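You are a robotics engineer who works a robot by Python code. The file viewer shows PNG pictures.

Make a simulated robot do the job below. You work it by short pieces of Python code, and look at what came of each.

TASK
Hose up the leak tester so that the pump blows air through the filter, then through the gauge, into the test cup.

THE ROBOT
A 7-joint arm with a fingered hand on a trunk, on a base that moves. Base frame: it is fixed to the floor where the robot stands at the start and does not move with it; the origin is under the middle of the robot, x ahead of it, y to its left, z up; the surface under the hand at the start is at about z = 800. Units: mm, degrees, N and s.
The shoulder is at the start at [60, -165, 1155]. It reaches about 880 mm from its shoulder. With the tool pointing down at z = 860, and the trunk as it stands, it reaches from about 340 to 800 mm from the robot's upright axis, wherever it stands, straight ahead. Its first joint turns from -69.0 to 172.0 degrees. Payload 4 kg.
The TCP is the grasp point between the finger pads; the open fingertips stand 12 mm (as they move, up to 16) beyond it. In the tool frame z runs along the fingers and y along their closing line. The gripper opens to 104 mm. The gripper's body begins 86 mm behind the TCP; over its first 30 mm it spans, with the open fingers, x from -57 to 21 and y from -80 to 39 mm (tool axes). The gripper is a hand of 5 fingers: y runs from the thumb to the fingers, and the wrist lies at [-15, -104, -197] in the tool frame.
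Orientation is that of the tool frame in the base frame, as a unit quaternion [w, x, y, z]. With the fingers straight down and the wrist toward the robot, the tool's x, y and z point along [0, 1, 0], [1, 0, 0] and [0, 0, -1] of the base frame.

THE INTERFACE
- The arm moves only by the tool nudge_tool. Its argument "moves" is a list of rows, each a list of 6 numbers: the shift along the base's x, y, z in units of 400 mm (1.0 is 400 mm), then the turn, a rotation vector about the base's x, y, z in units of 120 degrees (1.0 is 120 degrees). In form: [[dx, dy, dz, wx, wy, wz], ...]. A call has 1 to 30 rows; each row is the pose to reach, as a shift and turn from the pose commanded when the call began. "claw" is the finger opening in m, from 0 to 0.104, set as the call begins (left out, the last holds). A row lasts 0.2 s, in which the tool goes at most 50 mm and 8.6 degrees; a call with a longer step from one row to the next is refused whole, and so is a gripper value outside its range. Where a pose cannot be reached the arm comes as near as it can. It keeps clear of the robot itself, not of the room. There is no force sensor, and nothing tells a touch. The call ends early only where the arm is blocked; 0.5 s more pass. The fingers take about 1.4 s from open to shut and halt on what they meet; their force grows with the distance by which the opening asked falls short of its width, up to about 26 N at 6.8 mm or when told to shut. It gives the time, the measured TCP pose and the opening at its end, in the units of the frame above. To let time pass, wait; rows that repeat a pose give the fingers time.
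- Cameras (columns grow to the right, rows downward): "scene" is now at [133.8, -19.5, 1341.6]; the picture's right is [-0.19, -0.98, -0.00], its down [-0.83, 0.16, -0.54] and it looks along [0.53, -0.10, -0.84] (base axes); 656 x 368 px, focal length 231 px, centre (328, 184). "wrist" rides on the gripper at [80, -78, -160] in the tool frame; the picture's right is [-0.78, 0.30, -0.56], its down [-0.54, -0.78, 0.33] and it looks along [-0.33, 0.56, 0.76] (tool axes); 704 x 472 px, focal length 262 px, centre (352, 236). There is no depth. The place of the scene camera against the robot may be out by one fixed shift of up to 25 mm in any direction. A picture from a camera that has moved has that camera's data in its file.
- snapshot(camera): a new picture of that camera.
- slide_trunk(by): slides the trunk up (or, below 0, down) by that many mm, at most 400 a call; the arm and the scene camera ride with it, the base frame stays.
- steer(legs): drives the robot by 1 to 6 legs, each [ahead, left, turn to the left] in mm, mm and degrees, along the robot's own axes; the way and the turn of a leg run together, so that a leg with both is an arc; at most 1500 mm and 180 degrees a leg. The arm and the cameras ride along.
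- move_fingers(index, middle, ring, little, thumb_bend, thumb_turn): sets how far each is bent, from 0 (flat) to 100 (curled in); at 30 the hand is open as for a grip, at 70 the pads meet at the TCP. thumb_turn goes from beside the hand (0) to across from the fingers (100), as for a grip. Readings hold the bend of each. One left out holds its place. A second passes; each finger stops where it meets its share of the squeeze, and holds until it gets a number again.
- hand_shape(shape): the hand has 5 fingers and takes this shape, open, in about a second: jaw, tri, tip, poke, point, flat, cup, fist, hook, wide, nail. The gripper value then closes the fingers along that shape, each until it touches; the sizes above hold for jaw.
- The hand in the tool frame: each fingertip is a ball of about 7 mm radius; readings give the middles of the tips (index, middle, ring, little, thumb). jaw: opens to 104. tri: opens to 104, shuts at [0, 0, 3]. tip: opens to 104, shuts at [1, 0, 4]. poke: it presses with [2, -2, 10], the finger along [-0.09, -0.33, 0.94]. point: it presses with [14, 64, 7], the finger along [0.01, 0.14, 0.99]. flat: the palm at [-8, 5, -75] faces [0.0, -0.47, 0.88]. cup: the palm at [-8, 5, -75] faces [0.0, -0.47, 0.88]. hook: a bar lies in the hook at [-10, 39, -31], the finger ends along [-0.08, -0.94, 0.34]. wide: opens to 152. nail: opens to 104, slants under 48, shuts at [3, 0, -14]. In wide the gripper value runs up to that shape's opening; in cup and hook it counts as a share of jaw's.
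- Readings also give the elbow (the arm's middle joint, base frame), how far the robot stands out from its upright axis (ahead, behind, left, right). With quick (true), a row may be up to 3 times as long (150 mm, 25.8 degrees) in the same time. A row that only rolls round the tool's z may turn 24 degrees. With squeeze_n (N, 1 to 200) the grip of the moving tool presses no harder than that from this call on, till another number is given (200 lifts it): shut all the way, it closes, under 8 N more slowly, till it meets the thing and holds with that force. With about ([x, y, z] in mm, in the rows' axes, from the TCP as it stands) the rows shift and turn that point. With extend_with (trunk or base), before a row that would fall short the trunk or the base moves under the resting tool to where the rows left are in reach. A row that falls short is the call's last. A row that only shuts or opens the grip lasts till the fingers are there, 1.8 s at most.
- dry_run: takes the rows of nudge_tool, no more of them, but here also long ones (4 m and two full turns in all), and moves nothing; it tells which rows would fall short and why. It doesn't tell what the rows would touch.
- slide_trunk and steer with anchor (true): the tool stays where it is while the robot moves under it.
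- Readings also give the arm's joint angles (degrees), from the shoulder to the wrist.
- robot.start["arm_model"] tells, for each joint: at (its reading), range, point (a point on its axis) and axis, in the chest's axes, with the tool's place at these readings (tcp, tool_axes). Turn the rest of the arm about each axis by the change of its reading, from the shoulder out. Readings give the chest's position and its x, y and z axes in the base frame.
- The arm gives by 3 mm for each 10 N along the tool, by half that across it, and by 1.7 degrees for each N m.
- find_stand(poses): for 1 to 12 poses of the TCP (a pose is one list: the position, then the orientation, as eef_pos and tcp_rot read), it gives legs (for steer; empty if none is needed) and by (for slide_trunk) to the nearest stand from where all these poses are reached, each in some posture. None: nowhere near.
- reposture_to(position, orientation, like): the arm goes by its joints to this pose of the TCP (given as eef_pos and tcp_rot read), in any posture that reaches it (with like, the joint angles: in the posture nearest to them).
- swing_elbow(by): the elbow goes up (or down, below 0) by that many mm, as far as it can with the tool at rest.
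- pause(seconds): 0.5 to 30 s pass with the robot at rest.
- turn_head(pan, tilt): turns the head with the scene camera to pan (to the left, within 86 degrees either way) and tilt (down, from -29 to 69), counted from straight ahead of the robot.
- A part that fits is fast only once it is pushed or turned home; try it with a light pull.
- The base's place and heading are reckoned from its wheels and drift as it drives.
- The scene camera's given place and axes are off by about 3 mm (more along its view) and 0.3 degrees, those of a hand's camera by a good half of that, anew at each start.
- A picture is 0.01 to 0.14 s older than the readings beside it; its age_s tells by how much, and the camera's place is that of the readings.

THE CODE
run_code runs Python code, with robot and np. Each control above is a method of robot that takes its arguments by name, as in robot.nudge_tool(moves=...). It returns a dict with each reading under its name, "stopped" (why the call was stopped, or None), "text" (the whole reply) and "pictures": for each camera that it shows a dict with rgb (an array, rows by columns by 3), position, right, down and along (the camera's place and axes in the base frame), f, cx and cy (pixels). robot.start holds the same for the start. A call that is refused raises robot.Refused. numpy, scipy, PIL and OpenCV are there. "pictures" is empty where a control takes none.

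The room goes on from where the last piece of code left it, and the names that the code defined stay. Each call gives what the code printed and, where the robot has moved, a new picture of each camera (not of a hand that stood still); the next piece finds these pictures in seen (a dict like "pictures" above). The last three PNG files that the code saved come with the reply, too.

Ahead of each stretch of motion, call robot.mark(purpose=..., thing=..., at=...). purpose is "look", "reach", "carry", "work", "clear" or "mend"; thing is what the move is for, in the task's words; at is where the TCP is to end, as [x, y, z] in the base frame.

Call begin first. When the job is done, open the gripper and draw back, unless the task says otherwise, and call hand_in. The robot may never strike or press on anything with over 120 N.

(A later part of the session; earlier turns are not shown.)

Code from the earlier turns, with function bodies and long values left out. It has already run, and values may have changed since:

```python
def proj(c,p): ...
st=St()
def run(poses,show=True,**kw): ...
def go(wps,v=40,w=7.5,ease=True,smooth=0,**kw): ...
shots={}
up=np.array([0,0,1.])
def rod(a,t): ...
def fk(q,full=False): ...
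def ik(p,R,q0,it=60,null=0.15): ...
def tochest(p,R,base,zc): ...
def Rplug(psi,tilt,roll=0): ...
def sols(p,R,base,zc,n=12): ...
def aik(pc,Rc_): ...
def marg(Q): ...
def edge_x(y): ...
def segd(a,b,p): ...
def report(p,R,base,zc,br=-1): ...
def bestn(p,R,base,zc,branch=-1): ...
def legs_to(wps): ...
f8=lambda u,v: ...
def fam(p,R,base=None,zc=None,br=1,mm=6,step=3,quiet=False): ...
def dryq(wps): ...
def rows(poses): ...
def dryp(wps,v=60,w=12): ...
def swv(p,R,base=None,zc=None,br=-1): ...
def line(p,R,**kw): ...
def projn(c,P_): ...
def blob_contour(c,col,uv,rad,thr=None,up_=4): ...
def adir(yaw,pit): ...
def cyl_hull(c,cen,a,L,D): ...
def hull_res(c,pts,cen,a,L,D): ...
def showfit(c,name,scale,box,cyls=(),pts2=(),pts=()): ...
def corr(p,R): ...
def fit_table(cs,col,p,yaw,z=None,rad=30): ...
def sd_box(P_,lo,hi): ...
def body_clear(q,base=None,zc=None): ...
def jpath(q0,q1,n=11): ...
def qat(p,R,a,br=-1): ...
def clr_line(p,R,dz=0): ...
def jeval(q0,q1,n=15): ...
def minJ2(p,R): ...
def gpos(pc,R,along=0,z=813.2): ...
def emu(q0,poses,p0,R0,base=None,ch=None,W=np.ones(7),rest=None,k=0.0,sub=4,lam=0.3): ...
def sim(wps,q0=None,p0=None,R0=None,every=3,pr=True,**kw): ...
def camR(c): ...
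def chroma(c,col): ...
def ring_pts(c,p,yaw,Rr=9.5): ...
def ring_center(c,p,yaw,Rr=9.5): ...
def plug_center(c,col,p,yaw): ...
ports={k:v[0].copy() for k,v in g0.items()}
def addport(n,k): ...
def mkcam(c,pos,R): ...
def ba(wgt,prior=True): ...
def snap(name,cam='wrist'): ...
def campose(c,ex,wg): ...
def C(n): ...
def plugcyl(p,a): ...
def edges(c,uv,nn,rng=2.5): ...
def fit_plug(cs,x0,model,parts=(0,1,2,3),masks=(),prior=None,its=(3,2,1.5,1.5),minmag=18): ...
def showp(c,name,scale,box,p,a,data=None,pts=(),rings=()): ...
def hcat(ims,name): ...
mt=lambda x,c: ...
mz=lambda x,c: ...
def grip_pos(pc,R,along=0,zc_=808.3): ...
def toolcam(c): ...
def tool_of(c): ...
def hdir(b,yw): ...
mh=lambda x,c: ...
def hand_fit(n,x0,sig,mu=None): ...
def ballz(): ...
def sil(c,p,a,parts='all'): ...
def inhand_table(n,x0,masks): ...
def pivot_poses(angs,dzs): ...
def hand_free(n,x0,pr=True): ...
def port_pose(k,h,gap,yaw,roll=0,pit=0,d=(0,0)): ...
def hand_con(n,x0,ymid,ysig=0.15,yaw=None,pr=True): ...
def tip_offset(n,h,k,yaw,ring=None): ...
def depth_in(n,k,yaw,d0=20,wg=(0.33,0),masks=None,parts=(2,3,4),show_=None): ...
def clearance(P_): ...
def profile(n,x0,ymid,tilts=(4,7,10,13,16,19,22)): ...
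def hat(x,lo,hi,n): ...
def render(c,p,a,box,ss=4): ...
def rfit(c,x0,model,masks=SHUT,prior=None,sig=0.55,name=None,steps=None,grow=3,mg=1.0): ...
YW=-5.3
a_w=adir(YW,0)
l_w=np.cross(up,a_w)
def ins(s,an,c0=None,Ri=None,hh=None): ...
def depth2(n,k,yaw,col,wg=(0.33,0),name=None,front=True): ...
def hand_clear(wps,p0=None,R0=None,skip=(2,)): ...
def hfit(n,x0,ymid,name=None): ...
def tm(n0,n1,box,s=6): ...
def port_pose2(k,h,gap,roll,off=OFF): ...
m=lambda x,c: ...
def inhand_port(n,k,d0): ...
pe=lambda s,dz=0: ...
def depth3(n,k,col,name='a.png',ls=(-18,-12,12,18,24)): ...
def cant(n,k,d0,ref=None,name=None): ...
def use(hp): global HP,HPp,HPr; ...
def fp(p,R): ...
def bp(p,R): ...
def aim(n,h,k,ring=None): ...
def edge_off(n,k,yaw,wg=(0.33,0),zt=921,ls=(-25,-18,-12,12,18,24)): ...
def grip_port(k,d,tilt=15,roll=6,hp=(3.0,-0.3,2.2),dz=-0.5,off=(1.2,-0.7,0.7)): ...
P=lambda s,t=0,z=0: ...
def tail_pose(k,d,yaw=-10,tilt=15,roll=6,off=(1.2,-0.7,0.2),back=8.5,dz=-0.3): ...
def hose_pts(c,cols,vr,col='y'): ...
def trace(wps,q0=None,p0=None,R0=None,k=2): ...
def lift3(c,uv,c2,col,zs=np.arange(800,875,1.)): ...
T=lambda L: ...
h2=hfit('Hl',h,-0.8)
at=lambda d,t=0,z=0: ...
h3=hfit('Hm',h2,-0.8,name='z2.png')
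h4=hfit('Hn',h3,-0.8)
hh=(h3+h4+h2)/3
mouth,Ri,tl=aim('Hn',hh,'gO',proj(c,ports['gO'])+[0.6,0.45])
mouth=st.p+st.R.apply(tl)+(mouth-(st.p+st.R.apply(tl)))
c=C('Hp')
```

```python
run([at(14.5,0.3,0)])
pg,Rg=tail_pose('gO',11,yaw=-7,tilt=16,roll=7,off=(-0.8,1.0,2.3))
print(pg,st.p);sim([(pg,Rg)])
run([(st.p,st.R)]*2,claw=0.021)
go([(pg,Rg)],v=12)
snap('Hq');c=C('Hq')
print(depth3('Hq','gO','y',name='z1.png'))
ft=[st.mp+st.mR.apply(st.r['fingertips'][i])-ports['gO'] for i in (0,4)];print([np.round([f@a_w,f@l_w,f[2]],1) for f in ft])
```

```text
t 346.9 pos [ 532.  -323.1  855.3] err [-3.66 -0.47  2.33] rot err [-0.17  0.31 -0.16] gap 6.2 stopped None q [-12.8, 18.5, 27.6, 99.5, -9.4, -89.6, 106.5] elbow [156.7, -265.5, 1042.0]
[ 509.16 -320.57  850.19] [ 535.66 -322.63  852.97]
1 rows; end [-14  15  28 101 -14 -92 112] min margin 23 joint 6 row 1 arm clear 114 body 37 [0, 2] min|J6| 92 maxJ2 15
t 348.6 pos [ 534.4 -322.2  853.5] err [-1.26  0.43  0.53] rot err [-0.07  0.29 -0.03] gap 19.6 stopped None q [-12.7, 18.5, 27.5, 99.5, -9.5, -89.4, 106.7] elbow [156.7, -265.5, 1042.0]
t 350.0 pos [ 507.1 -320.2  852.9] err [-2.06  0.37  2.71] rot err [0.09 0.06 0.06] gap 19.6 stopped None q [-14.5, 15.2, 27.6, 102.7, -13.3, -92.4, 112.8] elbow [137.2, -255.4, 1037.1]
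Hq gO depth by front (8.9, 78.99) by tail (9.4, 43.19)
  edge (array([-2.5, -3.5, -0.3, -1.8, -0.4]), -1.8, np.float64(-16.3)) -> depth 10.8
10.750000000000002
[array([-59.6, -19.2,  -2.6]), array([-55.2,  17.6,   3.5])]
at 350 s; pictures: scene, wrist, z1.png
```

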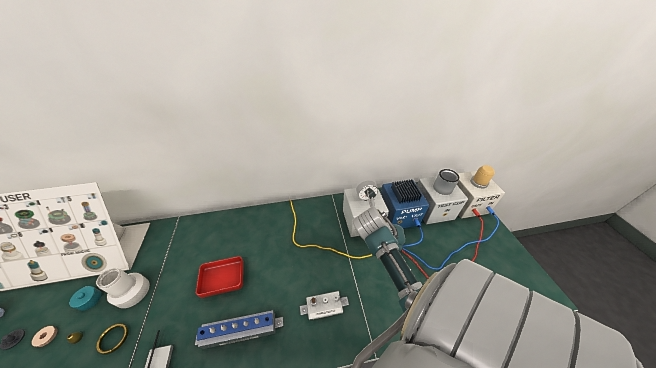

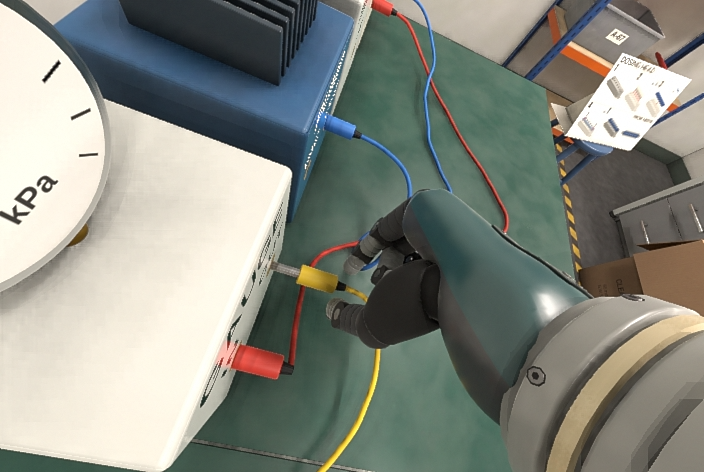

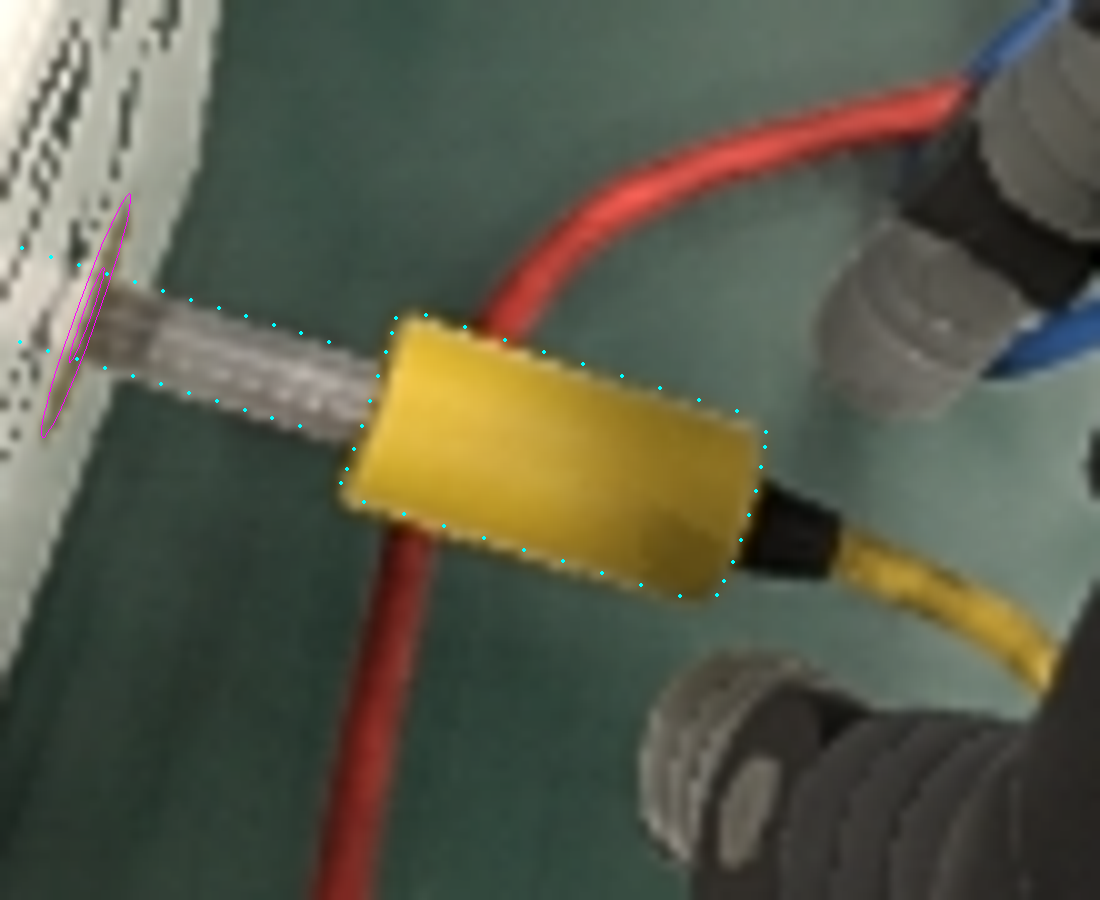

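```python
run([P(0.5)]*3,claw=0,squeeze_n=10)
print(st.r['fingertips'])
run([P(s,0.22*max(0,s-2)) for s in (3,6,9,12,15,18)])
snap('Hr');print(st.r['fingertips'])
print(depth3('Hr','gO','y',name='z1.png'))
```

```text
t 352.0 pos [ 507.6 -320.6  853.2] err [-2.06  0.01  3.01] rot err [0.09 0.06 0.06] gap 0.1 stopped None q [-14.5, 15.3, 27.6, 102.7, -13.3, -92.4, 112.7] elbow [136.7, -255.8, 1033.3]
[[1.4, 5.8, 5.6], [-8.8, -4.9, -57.5], [-24.9, -6.8, -64.2], [-35.8, -6.6, -69.1], [-1.4, -8.7, 3.9]]
t 353.6 pos [ 512.1 -321.1  851.8] err [-15.31  -2.37   1.61] rot err [ 0.08  1.14 -0.59] gap 0.1 stopped None q [-12.1, 16.0, 27.3, 99.8, -13.4, -93.4, 112.2] elbow [151.2, -251.5, 1032.2]
[[3.3, 8.0, 5.1], [-8.5, -2.0, -57.1], [-24.7, -3.7, -65.4], [-37.7, -6.4, -70.2], [-4.1, -7.4, 2.3]]
Hr gO depth by front (8.6, 56.54) by tail (10.5, 21.57)
  edge (array([-2. , -2.8, -1.5, -3.5, -0.8]), -2.0, np.float64(-8.8)) -> depth 11.4
11.350000000000001
at 354 s; pictures: scene, wrist, z1.png
```

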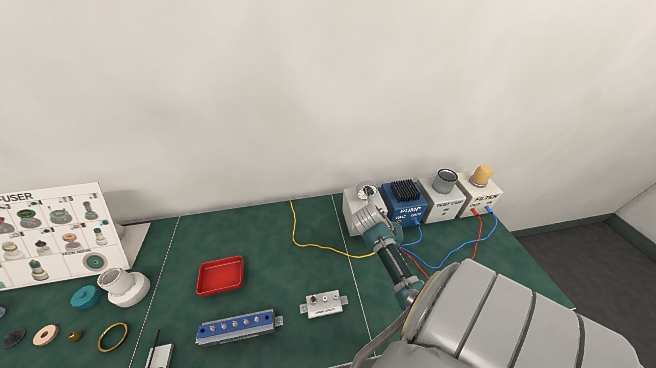

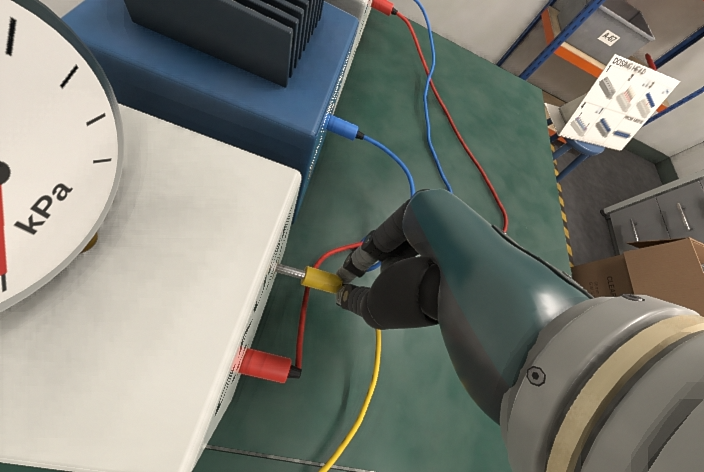

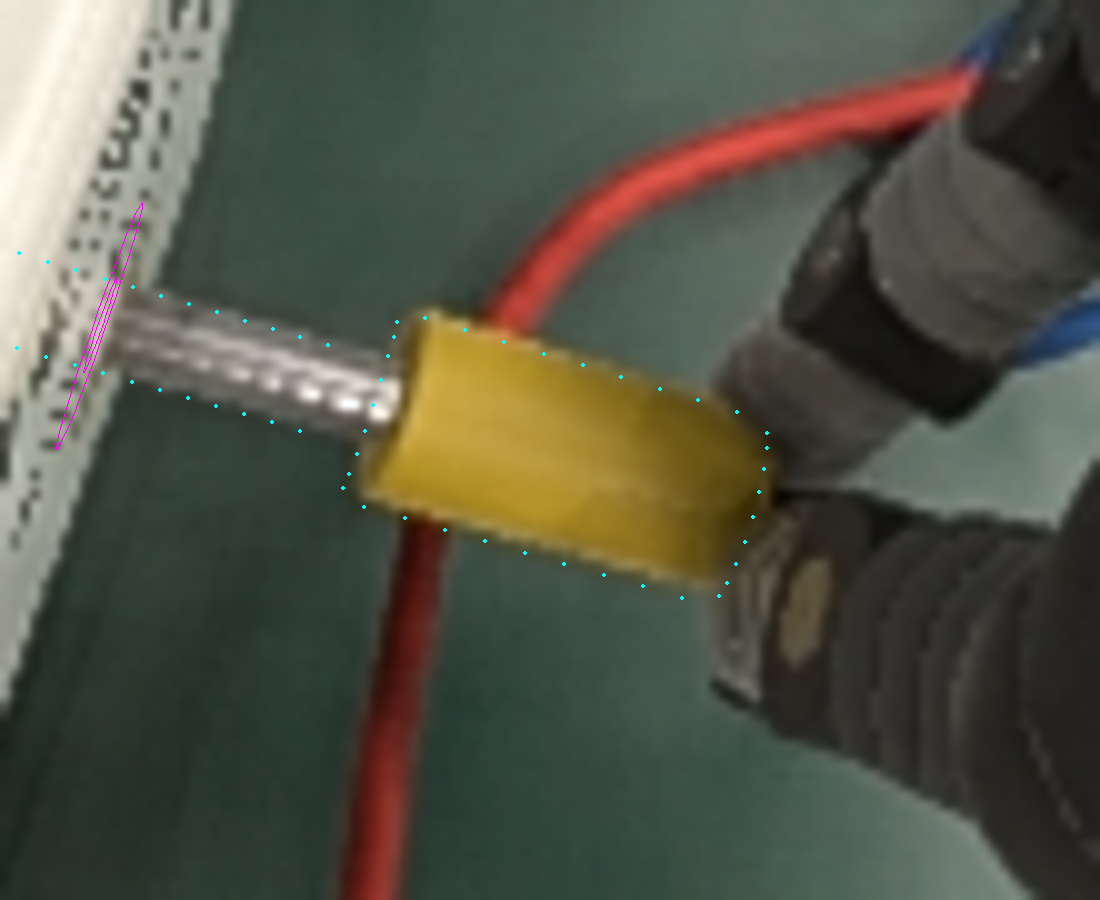

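```python
def adv(): return (st.mp-ports['gO'])@a_w
a0=adv();print(a0)
for (t,z) in [(6.0,0),(3,3.5),(3,-3.5)]:
    run([P(15,(t+3)/2,z/2),P(15,t,z)]);d=st.mp-ports['gO'];print('  ->',np.round([d@a_w,d@l_w,d[2]],1))
    if adv()>a0+1.5: break
snap('Hs');print(st.r['fingertips'])
print(depth3('Hs','gO','y',name='z1.png'))
```

```text
-52.941711237559396
t 354.2 pos [ 512.6 -319.9  851.7] err [-12.05  -3.92   1.51] rot err [-0.02  1.16 -0.72] gap 0.1 stopped None q [-12.0, 15.8, 27.1, 100.1, -13.8, -93.7, 112.4] elbow [151.4, -250.4, 1038.3]
  -> [-52.6  -0.8   1.9]
t 355.1 pos [ 518.7 -322.   857.4] err [-5.67 -3.03  3.71] rot err [-0.01  0.45 -0.52] gap 0.1 stopped None q [-11.9, 16.3, 27.6, 100.6, -13.5, -93.5, 112.0] elbow [156.4, -253.9, 1035.1]
  -> [-46.3  -2.3   7.6]
[[4.7, 4.8, 5.2], [-8.5, -2.0, -57.1], [-25.6, -6.0, -65.0], [-37.7, -6.4, -70.2], [-8.5, -3.0, 2.3]]
Hs gO depth by front (9.5, 54.91) by tail (22.8, 8.36)
  edge (array([-0.6, -0.6, -1.5, -1.1, -1.5]), -1.1, np.float64(-3.1)) -> depth 17.1
17.05
at 355 s; pictures: scene, wrist, z1.png
```

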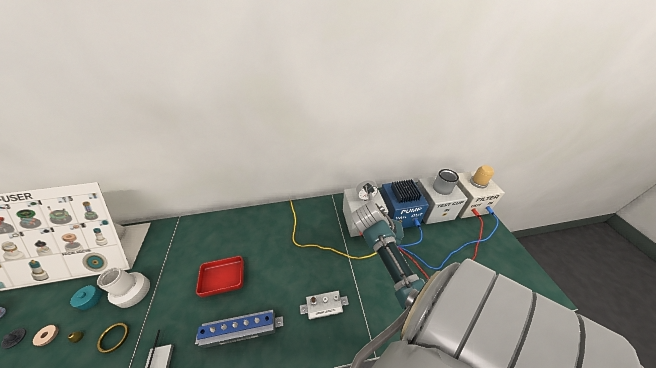

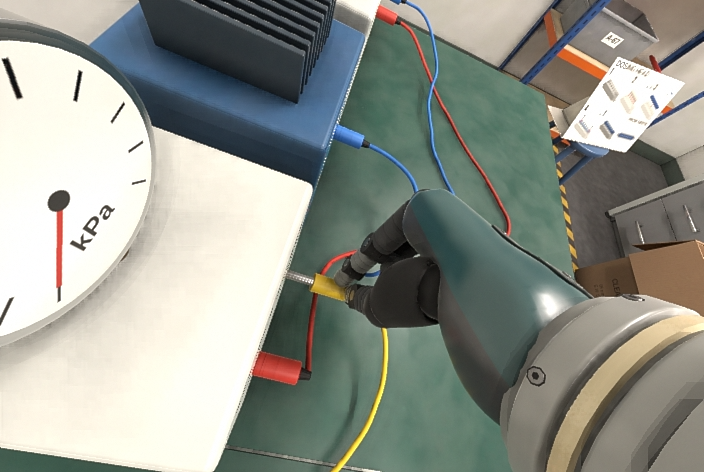

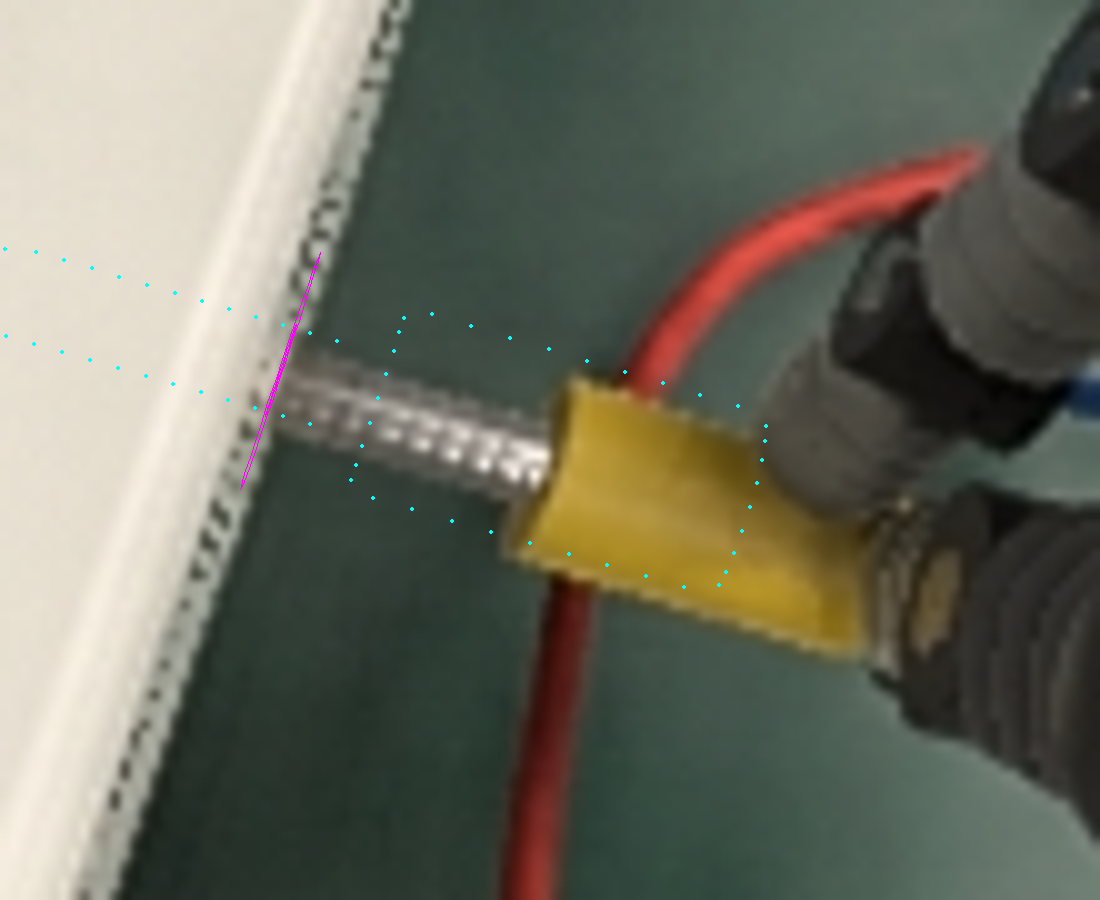

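```python
import io,contextlib
cols={'gI':'r','fO':'r','pO':'b','fI':'b','gO':'y'}
for n,s in shots.items():
    if 'cp' not in s or np.asarray(s['rgb']).shape[1]!=704: continue
    try: tp_,tR_=tool_of(C(n))
    except Exception: continue
    for k in cols:
        d=tp_-ports[k];d=np.array([d@a_w,d@l_w,d[2]])
        if -64<d[0]<-5 and abs(d[1])<8 and abs(d[2])<12:
            e=tp_-s['cp']
            try:
                with contextlib.redirect_stdout(io.StringIO()): o=depth2(n,k,YW,cols[k])
            except Exception as ex: o=None
            print(n,k,'tcp',np.round(d,1),'err',np.round([e@a_w,e@l_w,e[2]],1),o)
```

```text
Wh gI tcp [-55.4  -1.1   2. ] err [ 0.7 -1.1  0.2] {3: (30.8, 18.17), 4: (30.9, 1.13)}
Wr gI tcp [-59.    0.3   2.7] err [ 0.3  0.  -0.6] {3: (29.4, 9.39), 4: (5.2, 6.75)}
Ws gI tcp [-42.5  -0.8   6.2] err [ 0.8 -0.8  0.7] {3: (3.8, 36.51), 4: (3.4, 45.3)}
Wt gI tcp [-20.2  -1.    6.2] err [-4.3 -0.8  1.1] {3: (19.5, 22.46), 4: (20.0, 41.81)}
Wu gI tcp [-25.8  -0.3   6.6] err [ 3.  -0.2  1.5] {3: (20.9, 24.3), 4: (20.4, 34.98)}
Xc fO tcp [-53.4  -2.6   5. ] err [ 1.7 -0.7 -0.1] {3: (-4.8, 19.0), 4: (11.6, 8.78)}
Xd fO tcp [-40.   -1.7   5.8] err [ 1.6 -0.2  0.2] {3: (5.9, 32.73), 4: (5.7, 48.53)}
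Xe fO tcp [-22.5  -2.8   5.8] err [-2.2 -1.3  0.6] {3: (18.7, 33.1), 4: (19.0, 47.74)}
Xf fO tcp [-28.4  -3.4  10.1] err [ 3.4 -1.9  4.9] {3: (17.6, 33.11), 4: (21.0, 2.15)}
Xg fO tcp [-29.1  -1.2   5.8] err [0.8 0.3 0.5] {3: (17.6, 34.05), 4: (17.8, 39.5)}
Xh fO tcp [-28.2  -0.    1.9] err [0.5 0.2 0.3] {3: (16.4, 35.26), 4: (16.1, 37.48)}
Xi fO tcp [-20.5  -0.6   1.6] err [-5.3 -0.4 -0. ] {3: (19.2, 25.16), 4: (19.8, 37.43)}
Xj fO tcp [-26.1   0.9   1. ] err [ 3.6  1.1 -0.6] {3: (18.5, 29.6), 4: (18.5, 31.04)}
Xk fO tcp [-19.4  -1.2   0.9] err [-6.7 -1.  -0.7] {3: (20.0, 20.73), 4: (21.0, 27.08)}
Xv fI tcp [-51.7  -1.    4.9] err [ 0.7 -0.1  1.1] {3: (-4.7, 15.96), 4: (-4.8, 21.05)}
Xw fI tcp [-40.1  -1.6   5.1] err [ 1.4 -0.7  0.5] {3: (5.0, 21.23), 4: (5.4, 38.41)}
Xx fI tcp [-33.4  -1.3   4.6] err [-1.9 -0.6  0.5] {3: (9.2, 25.79), 4: (9.5, 34.45)}
Xy fI tcp [-29.6  -1.4   4.2] err [-5.7 -0.7  0.6] {3: (10.9, 18.26), 4: (11.1, 32.48)}
Xz fI tcp [-33.   -0.5   4.5] err [1.4 0.1 0.9] {3: (10.9, 25.21), 4: (11.5, 29.9)}
Ya fI tcp [-32.8  -0.8   5. ] err [ 1.6 -0.1  1.3] {3: (10.8, 25.5), 4: (10.9, 31.33)}
Yb fI tcp [-34.4   0.5   2.5] err [ 1.1 -0.1  0.6] {3: (10.5, 27.32), 4: (10.4, 25.23)}
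Yc fI tcp [-29.9  -0.5   2.3] err [-4.4 -1.5  0.3] {3: (12.0, 20.94), 4: (11.6, 29.57)}
Yd fI tcp [-25.2   1.1   2.2] err [-2.6 -2.4  0.9] {3: (18.2, 22.7), 4: (17.6, 32.09)}
Ye fI tcp [-21.2   2.2   1.7] err [-5.7 -2.5  0.9] {3: (16.1, 30.23), 4: (18.8, 29.1)}
Yf fI tcp [-25.1   1.7   1.9] err [ 2.9  0.5 -0. ] {3: (19.7, 31.88), 4: (19.6, 21.9)}
Yg fI tcp [-25.    1.1   2.3] err [ 1.3 -0.3  0.4] {3: (19.9, 34.95), 4: (19.5, 32.1)}
Ym pO tcp [-39.1  -1.1   3.4] err [ 0.7 -0.9 -0.1] {3: (7.0, 20.54), 4: (7.3, 29.83)}
Yn pO tcp [-17.4  -1.7   8.6] err [-2.2 -3.8  5.9] {3: (13.2, 3.4), 4: (32.0, 1.42)}
Yo pO tcp [-26.4  -0.7  10.8] err [ 1.3 -0.5  0.4] {3: (12.4, 10.77), 4: (12.9, 37.88)}
Yp pO tcp [-32.1   0.6   1.6] err [ 0.1 -0.7  0.3] {3: (11.8, 20.32), 4: (11.0, 24.31)}
Yq pO tcp [-24.3   1.1   2.3] err [-2.6 -1.7  1. ] {3: (21.9, 10.8), 4: (16.8, 32.11)}
Yr pO tcp [-16.7   1.5   1.1] err [-2.5 -2.   0.3] {3: (19.7, 10.83), 4: (24.4, 29.22)}
Ys pO tcp [-10.3   2.    0.4] err [-3.6 -1.4 -0.3] {3: (12.2, 7.87), 4: (30.7, 27.3)}
Yt pO tcp [-8.7  1.3  1.4] err [-5.5 -2.1  0.6] {3: (10.5, 11.3), 4: (31.0, 20.95)}
Yu pO tcp [-13.5   1.3   1.4] err [2.2 0.1 0.2] {3: (16.8, 9.2), 4: (29.7, 25.13)}
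Yv fI tcp [-28.2   0.2   1.1] err [0.9 0.1 0.8] {3: (19.8, 26.93), 4: (19.5, 30.03)}
Yw fI tcp [-22.1   2.4  -4.3] err [-4.4  0.2 -5. ] {3: (18.6, 36.63), 4: (19.4, 25.48)}
Yx fI tcp [-49.   -0.5   3.5] err [ 0.3 -0.5  1. ] {3: (19.6, 52.69), 4: (19.7, 27.11)}
Yy fI tcp [-38.7   1.2   2.4] err [-4.5 -1.3 -0.1] {3: (24.5, 56.48), 4: (26.4, 25.13)}
Yz fI tcp [-34.3   0.6   2. ] err [-7.5 -2.4 -0.5] {3: (21.2, 49.28), 4: (29.6, 22.84)}
Za fO tcp [-48.2  -0.3   2.2] err [ 0.8 -0.3 -0.2] {3: (18.8, 60.6), 4: (19.1, 31.66)}
Zb fO tcp [-39.3   0.4   3. ] err [-8.3 -1.8  0.6] {3: (20.1, 53.03), 4: (20.2, 29.66)}
Zc fO tcp [-35.8   2.8   2.1] err [-3.2 -1.6 -0.2] {3: (22.3, 47.7), 4: (26.3, 28.94)}
Zd fO tcp [-31.2   2.4   2.4] err [-5.6 -2.2  0. ] {3: (20.5, 36.35), 4: (29.8, 25.92)}
Ze gI tcp [-48.   -0.1   3. ] err [ 0.8 -0.2  1. ] {3: (18.7, 77.21), 4: (18.8, 42.66)}
Zf gI tcp [-36.7   0.5   3.7] err [-3.9 -3.5  1.8] {3: (26.7, 60.74), 4: (27.2, 26.25)}
Zg gI tcp [-32.6   0.1   3.5] err [-6.3 -3.1  1.5] {3: (33.0, 42.95), 4: (30.0, 26.1)}
Hm gO tcp [-51.2  -1.5   6.1] err [-1.2  0.8  1.7] {3: (4.5, 12.31), 4: (29.4, 13.79)}
Hn gO tcp [-51.2  -1.7   6.2] err [-1.2  0.6  1.7] {3: (-4.9, 12.82), 4: (-4.9, 14.66)}
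Ho gO tcp [-34.2  -0.8   4.6] err [-1.3  0.8  1.4] {3: (9.0, 26.8), 4: (10.0, 46.5)}
Hp gO tcp [-30.5  -1.9   5. ] err [-5.6 -1.5  1.8] {3: (9.2, 23.34), 4: (9.7, 51.74)}
Hq gO tcp [-56.8  -1.4   2.2] err [-0.9  0.4  1.8] {3: (8.9, 78.99), 4: (9.4, 43.19)}
Hr gO tcp [-50.2  -1.4   1.9] err [-12.3  -3.1   1.5] {3: (8.6, 56.54), 4: (10.5, 21.57)}
Hs gO tcp [-44.4  -1.    7.3] err [-3.4 -2.2  3.4] {3: (9.5, 54.91), 4: (22.8, 8.36)}
at 355 s; pictures: none, as the robot has not moved
```

```python
run([P(8,1,3.5)])
Rg=grip_port('gO',10)[1]
pg=ports['gO']+a_w*(-33.8)+l_w*0.3+up*0.5
run([(st.p,st.R)]*2,claw=0.021)
go([(pg,Rg)],v=10)
def rel(n):
    tp_,tR_=tool_of(C(n));k=min(ports,key=lambda k:np.linalg.norm(ports[k]-tp_));d=tp_-ports[k];e=tp_-shots[n]['cp']
    print(n,k,'tcp',np.round([d@a_w,d@l_w,d[2]],1),'err',np.round([e@a_w,e@l_w,e[2]],1))
snap('Ht');rel('Ht');cant('Ht','gO',10,ref=None,name='z1.png');print(depth3('Ht','gO','y',name='z2.png'))
```

```text
t 356.0 pos [ 517.6 -321.7  859.9] err [ 0.38 -1.39  6.21] rot err [-0.16 -0.14  0.01] gap 0.1 stopped None q [-13.1, 15.8, 27.9, 102.1, -13.5, -93.0, 112.0] elbow [144.7, -254.4, 1032.7]
t 357.3 pos [ 517.  -321.1  854.5] err [-0.22 -0.79  0.81] rot err [0.09 0.06 0.06] gap 21.2 stopped None q [-13.0, 15.6, 27.7, 101.8, -13.5, -92.8, 112.0] elbow [149.6, -252.5, 1040.5]
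t 358.2 pos [ 530.8 -320.7  851.2] err [-0.57 -0.12  0.9 ] rot err [-0.1   0.07  0.06] gap 21.4 stopped None q [-13.1, 18.1, 26.3, 99.9, -11.8, -89.3, 107.4] elbow [151.3, -266.8, 1040.0]
Ht gO tcp [-34.5   0.1   1.9] err [-0.7 -0.2  1.4]
Ht gO: side at mouth -0.02 at body 1.23 yaw -2.1 rms 0.10
Ht gO depth by front (8.3, 25.14) by tail (8.3, 42.87)
  edge (array([-1.7, -1.7, -1.6, -1.6, -1.4]), -1.6, np.float64(2.3)) -> depth 9.7
9.700000000000001
at 358 s; pictures: scene, wrist, z1.png, z2.png
```

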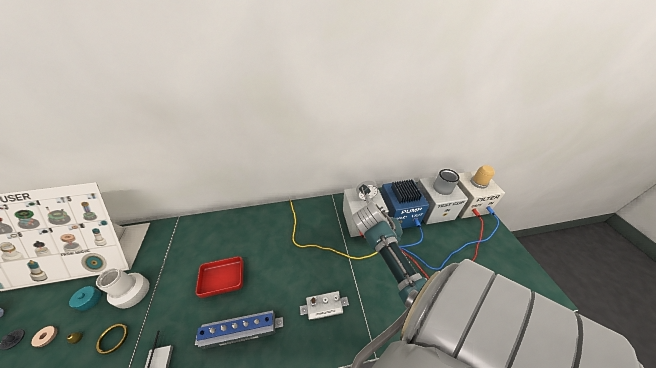

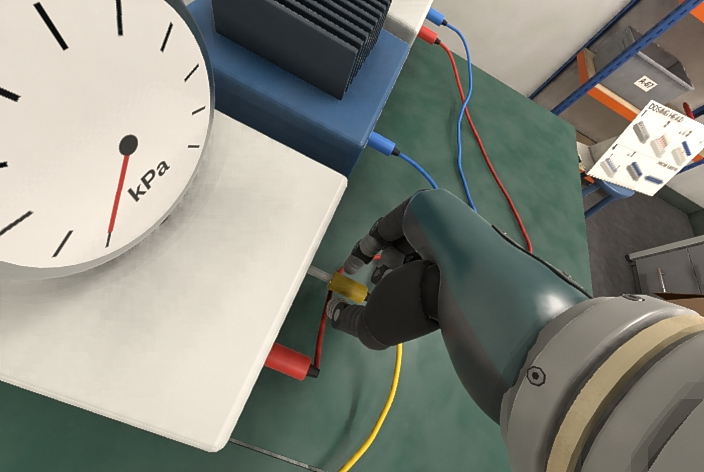

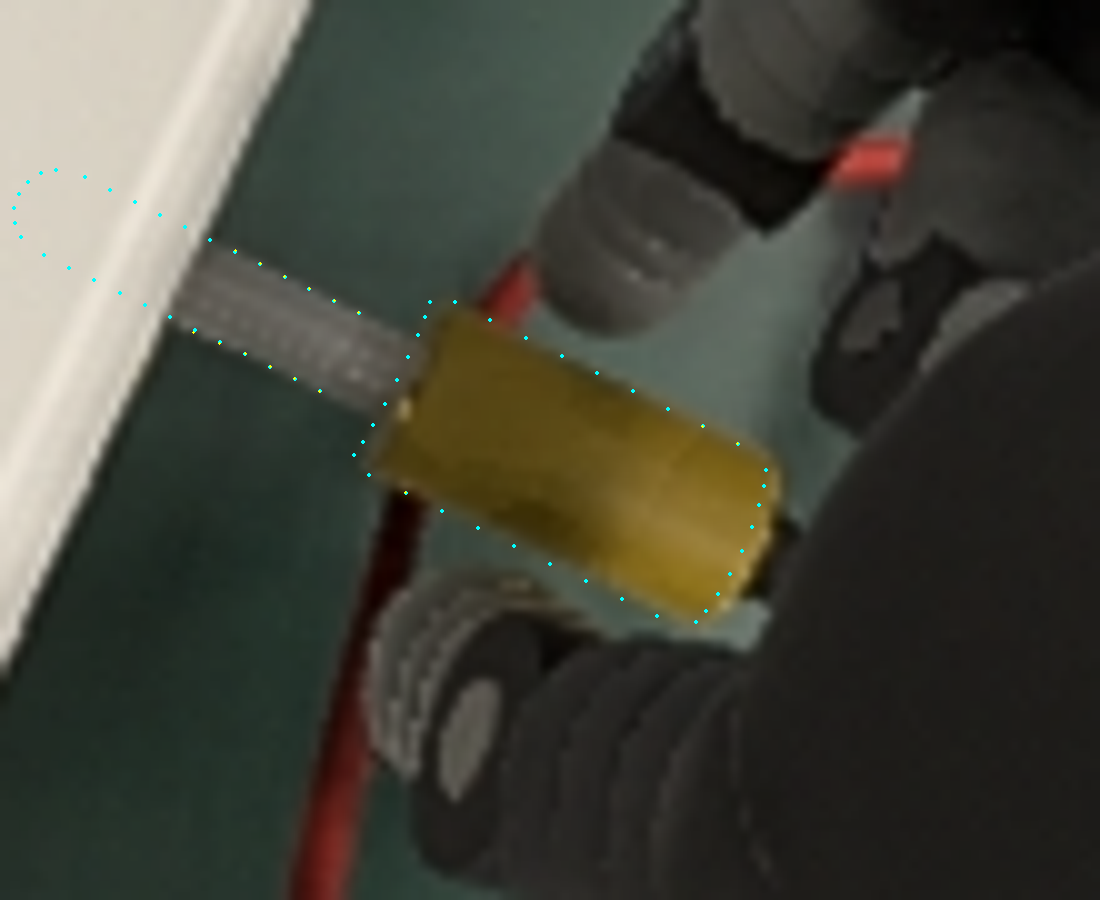

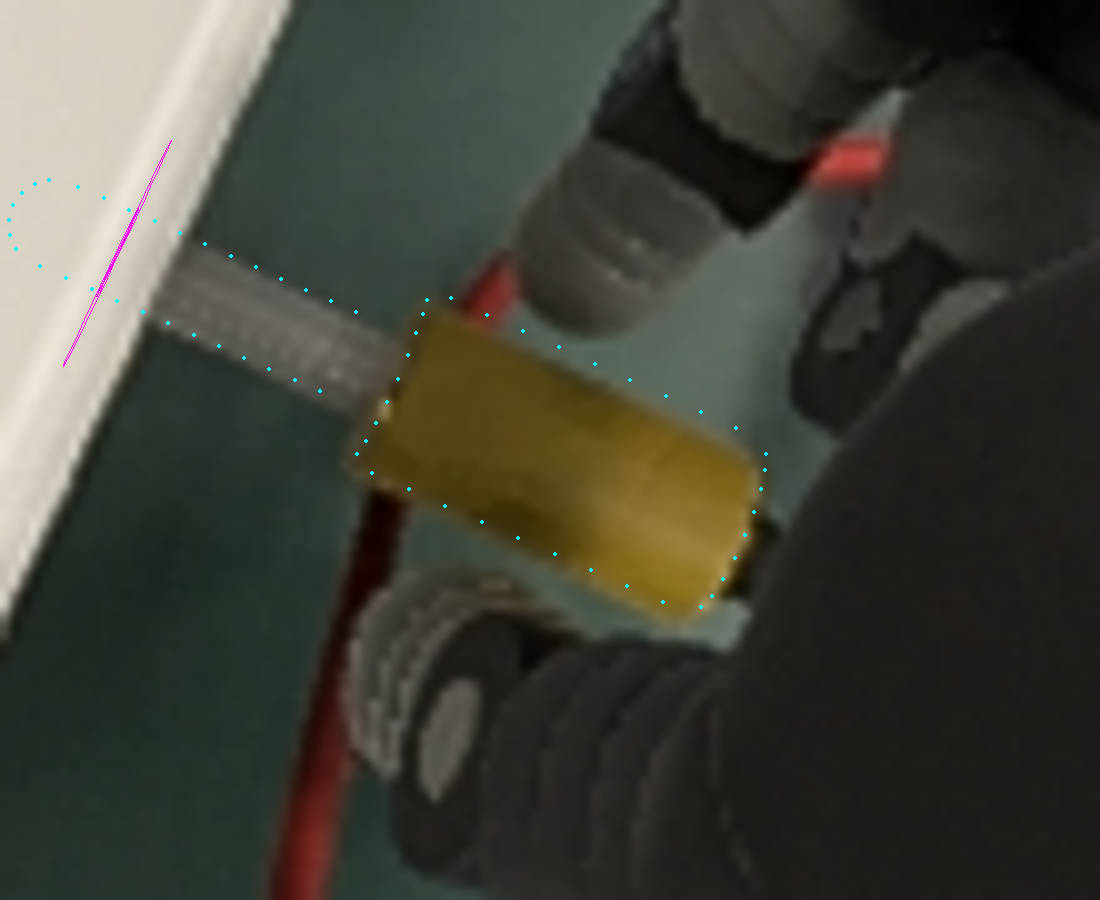

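```python
pg=pg-a_w*4+l_w*0.6
run([P(0)]);run([P(0)]*2,claw=0,squeeze_n=26)
snap('Hu');rel('Hu');print(st.r['fingertips'])
run([P(s,0.35*s,0.03*s) for s in (2,4,6,8,10)])
snap('Hv');rel('Hv');print(st.r['fingertips']);print(depth3('Hv','gO','y',name='z1.png'))
```

```text
t 358.7 pos [ 527.6 -321.4  852.6] err [ 0.16 -1.79  2.3 ] rot err [ 0.01 -0.04  0.07] gap 21.4 stopped None q [-14.1, 18.3, 25.8, 100.6, -11.3, -89.5, 108.4] elbow [147.7, -267.0, 1042.7]
t 360.2 pos [ 527.5 -321.6  852.4] err [ 0.06 -1.99  2.1 ] rot err [ 0.02 -0.04 -0.04] gap 7.7 stopped None q [-14.1, 18.3, 25.8, 100.6, -11.3, -89.6, 108.3] elbow [147.7, -267.0, 1042.7]
Hu gO tcp [-37.9   0.6   1.8] err [-0.1 -0.3  1.3]
[[0.5, 8.9, 4.0], [-9.3, -2.9, -52.7], [-25.4, -7.0, -61.0], [-36.1, -8.6, -67.5], [0.4, -13.0, 2.3]]
t 361.5 pos [ 531.1 -320.2  851. ] err [-6.63 -3.15  0.4 ] rot err [-0.14  0.33 -0.4 ] gap 7.7 stopped None q [-12.6, 18.6, 25.4, 99.2, -11.7, -90.1, 108.2] elbow [156.8, -266.0, 1038.8]
Hv gO tcp [-33.    1.6   1.7] err [-5.2 -2.8  0.9]
[[1.1, 9.9, 3.3], [-9.2, -1.4, -57.9], [-24.5, -5.3, -66.4], [-37.2, -6.3, -70.5], [-0.8, -11.9, 1.8]]
Hv gO depth by front (11.6, 30.94) by tail (11.8, 37.29)
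  edge (array([-0.3, -0.3, -0.2, -0.1,  0. ]), -0.15, np.float64(4.2)) -> depth 11.7
11.65
at 361 s; pictures: scene, wrist, z1.png
```

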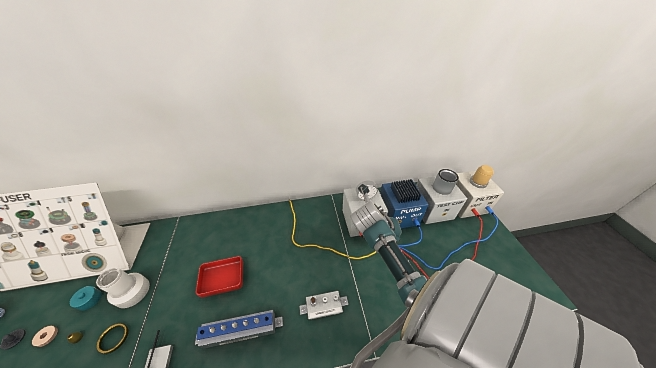

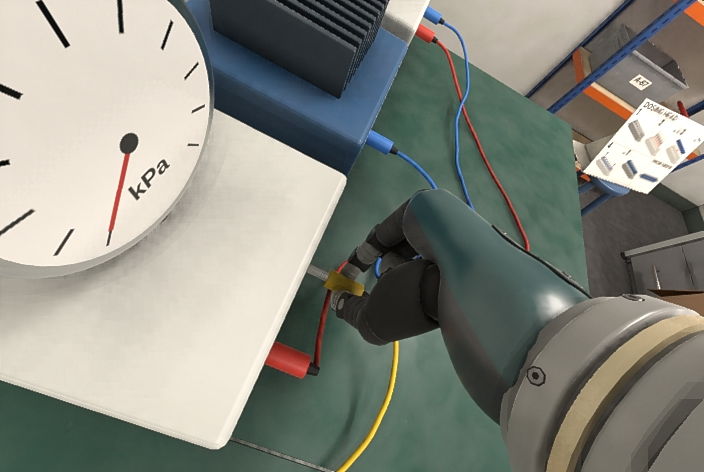

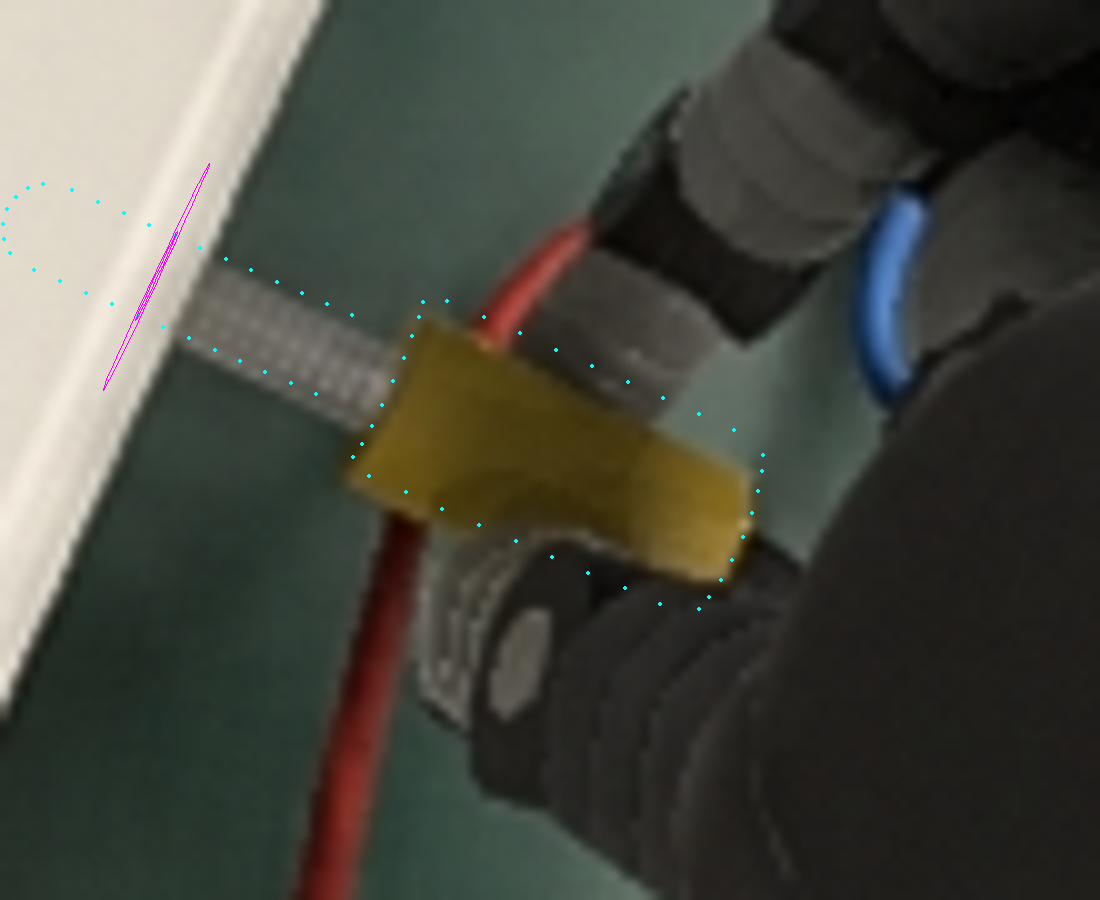

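```python
run([P(12,3.2,0.4),P(14,2.8,0.5),P(16,2.6,0.5),P(18,2.6,0.5)])
snap('Hw');rel('Hw');print(st.r['fingertips']);print(depth3('Hw','gO','y',name='z1.png'))
```

```text
t 362.6 pos [ 537.5 -321.2  852.4] err [-8.11 -2.51  1.6 ] rot err [-0.15  0.44 -0.28] gap 7.9 stopped None q [-11.5, 19.2, 25.5, 97.8, -11.5, -89.9, 107.8] elbow [164.4, -265.0, 1038.9]
Hw gO tcp [-26.4   0.9   2.6] err [-6.6 -2.6  1.6]
[[1.1, 9.9, 3.3], [-9.2, -1.4, -57.9], [-24.5, -5.3, -66.4], [-37.2, -6.3, -70.5], [-0.8, -11.9, 1.8]]
Hw gO depth by front (17.4, 26.37) by tail (17.3, 38.58)
  edge (array([-1.4, -1.3, -1.3, -1.3, -1.2]), -1.3, np.float64(10.5)) -> depth 18.5
18.450000000000003
at 363 s; pictures: scene, wrist, z1.png
```

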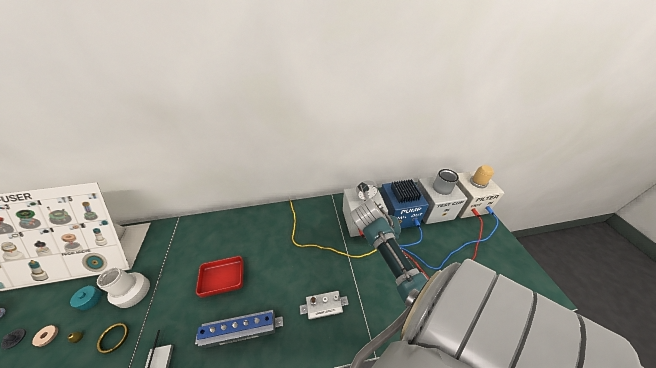

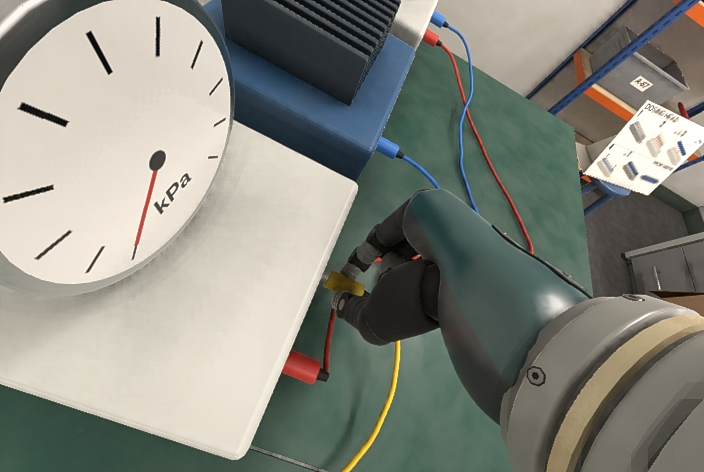

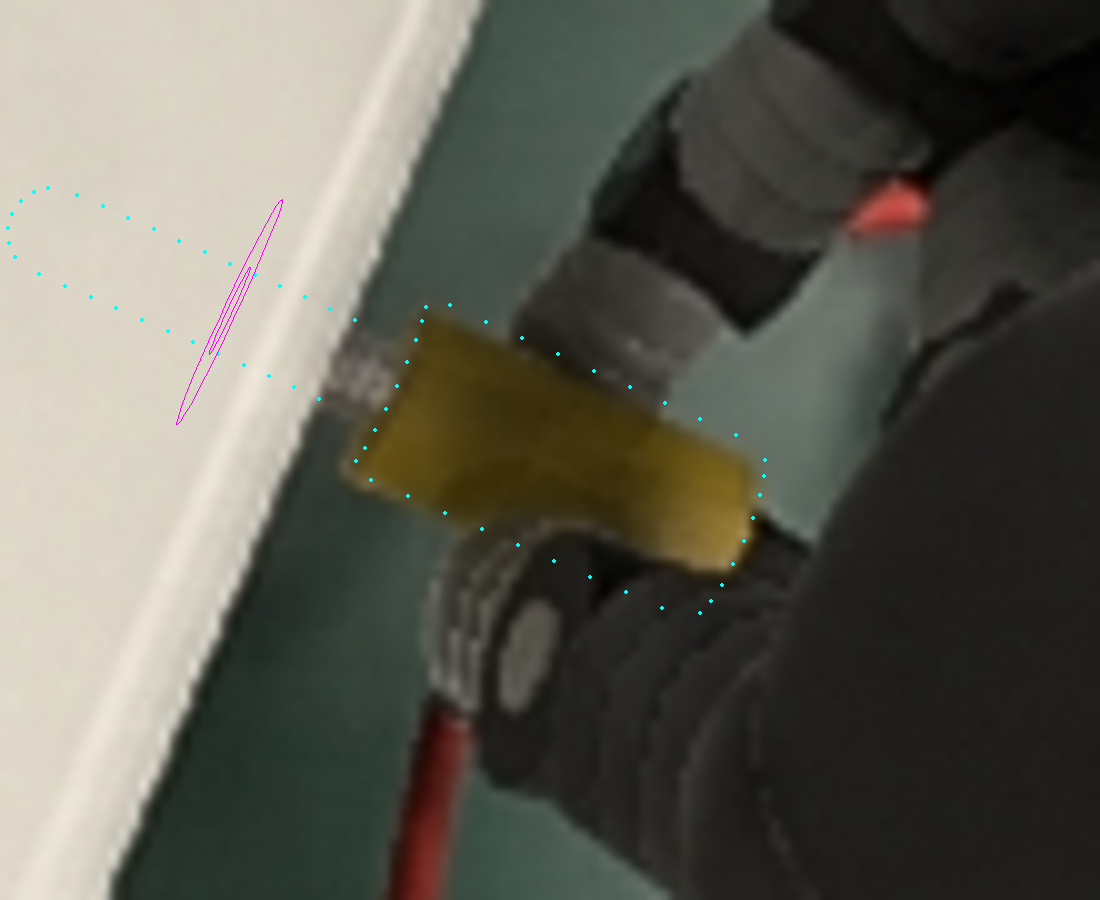

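```python
run([P(20,2.8,0.4),P(22,2.9,0.3),P(24,2.9,0.3),P(26,2.8,0.3)])
snap('Hx');rel('Hx');print(st.r['fingertips'])
d=(tool_of(C('Hx'))[0]-ports['gO'])@a_w
if d>-21.5:
    run([P(28,2.8,0.3),P(30,2.9,0.3),P(32,3.1,0.3),P(33.5,3.3,0.3)])
    snap('Hx');rel('Hx');print(st.r['fingertips'])
print(depth3('Hx','gO','y',name='z1.png'))
```

```text
t 363.7 pos [ 547.1 -321.3  852.7] err [-6.49 -2.07  2.1 ] rot err [-0.15  0.44 -0.28] gap 8.0 stopped None q [-10.1, 19.8, 25.3, 96.3, -11.5, -89.8, 107.5] elbow [171.5, -262.5, 1042.4]
Hx gO tcp [-16.8   1.2   3.1] err [-5.  -2.5  2.3]
[[1.1, 9.9, 3.3], [-9.2, -1.4, -57.9], [-24.1, -3.8, -64.9], [-37.2, -6.3, -70.5], [-0.7, -11.0, 2.7]]
t 364.9 pos [ 551.8 -322.8  852.6] err [-9.31 -3.38  2.  ] rot err [-0.13  0.56 -0.39] gap 7.9 stopped None q [-9.0, 20.2, 25.1, 95.0, -11.4, -89.8, 107.2] elbow [179.8, -261.1, 1040.8]
Hx gO tcp [-12.5   2.    2.3] err [-8.2 -2.2  1.5]
[[1.0, 11.0, 4.3], [-9.2, -1.4, -57.9], [-24.1, -3.8, -64.9], [-37.2, -6.3, -70.5], [-2.0, -10.7, 2.6]]
Hx gO depth by front (13.8, 16.97) by tail (29.2, 38.34)
  edge (array([-1.1, -1.4, -1.1, -0.9, -0.9]), -1.05, np.float64(24.8)) -> depth 22.4
22.35
at 365 s; pictures: scene, wrist, z1.png
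```

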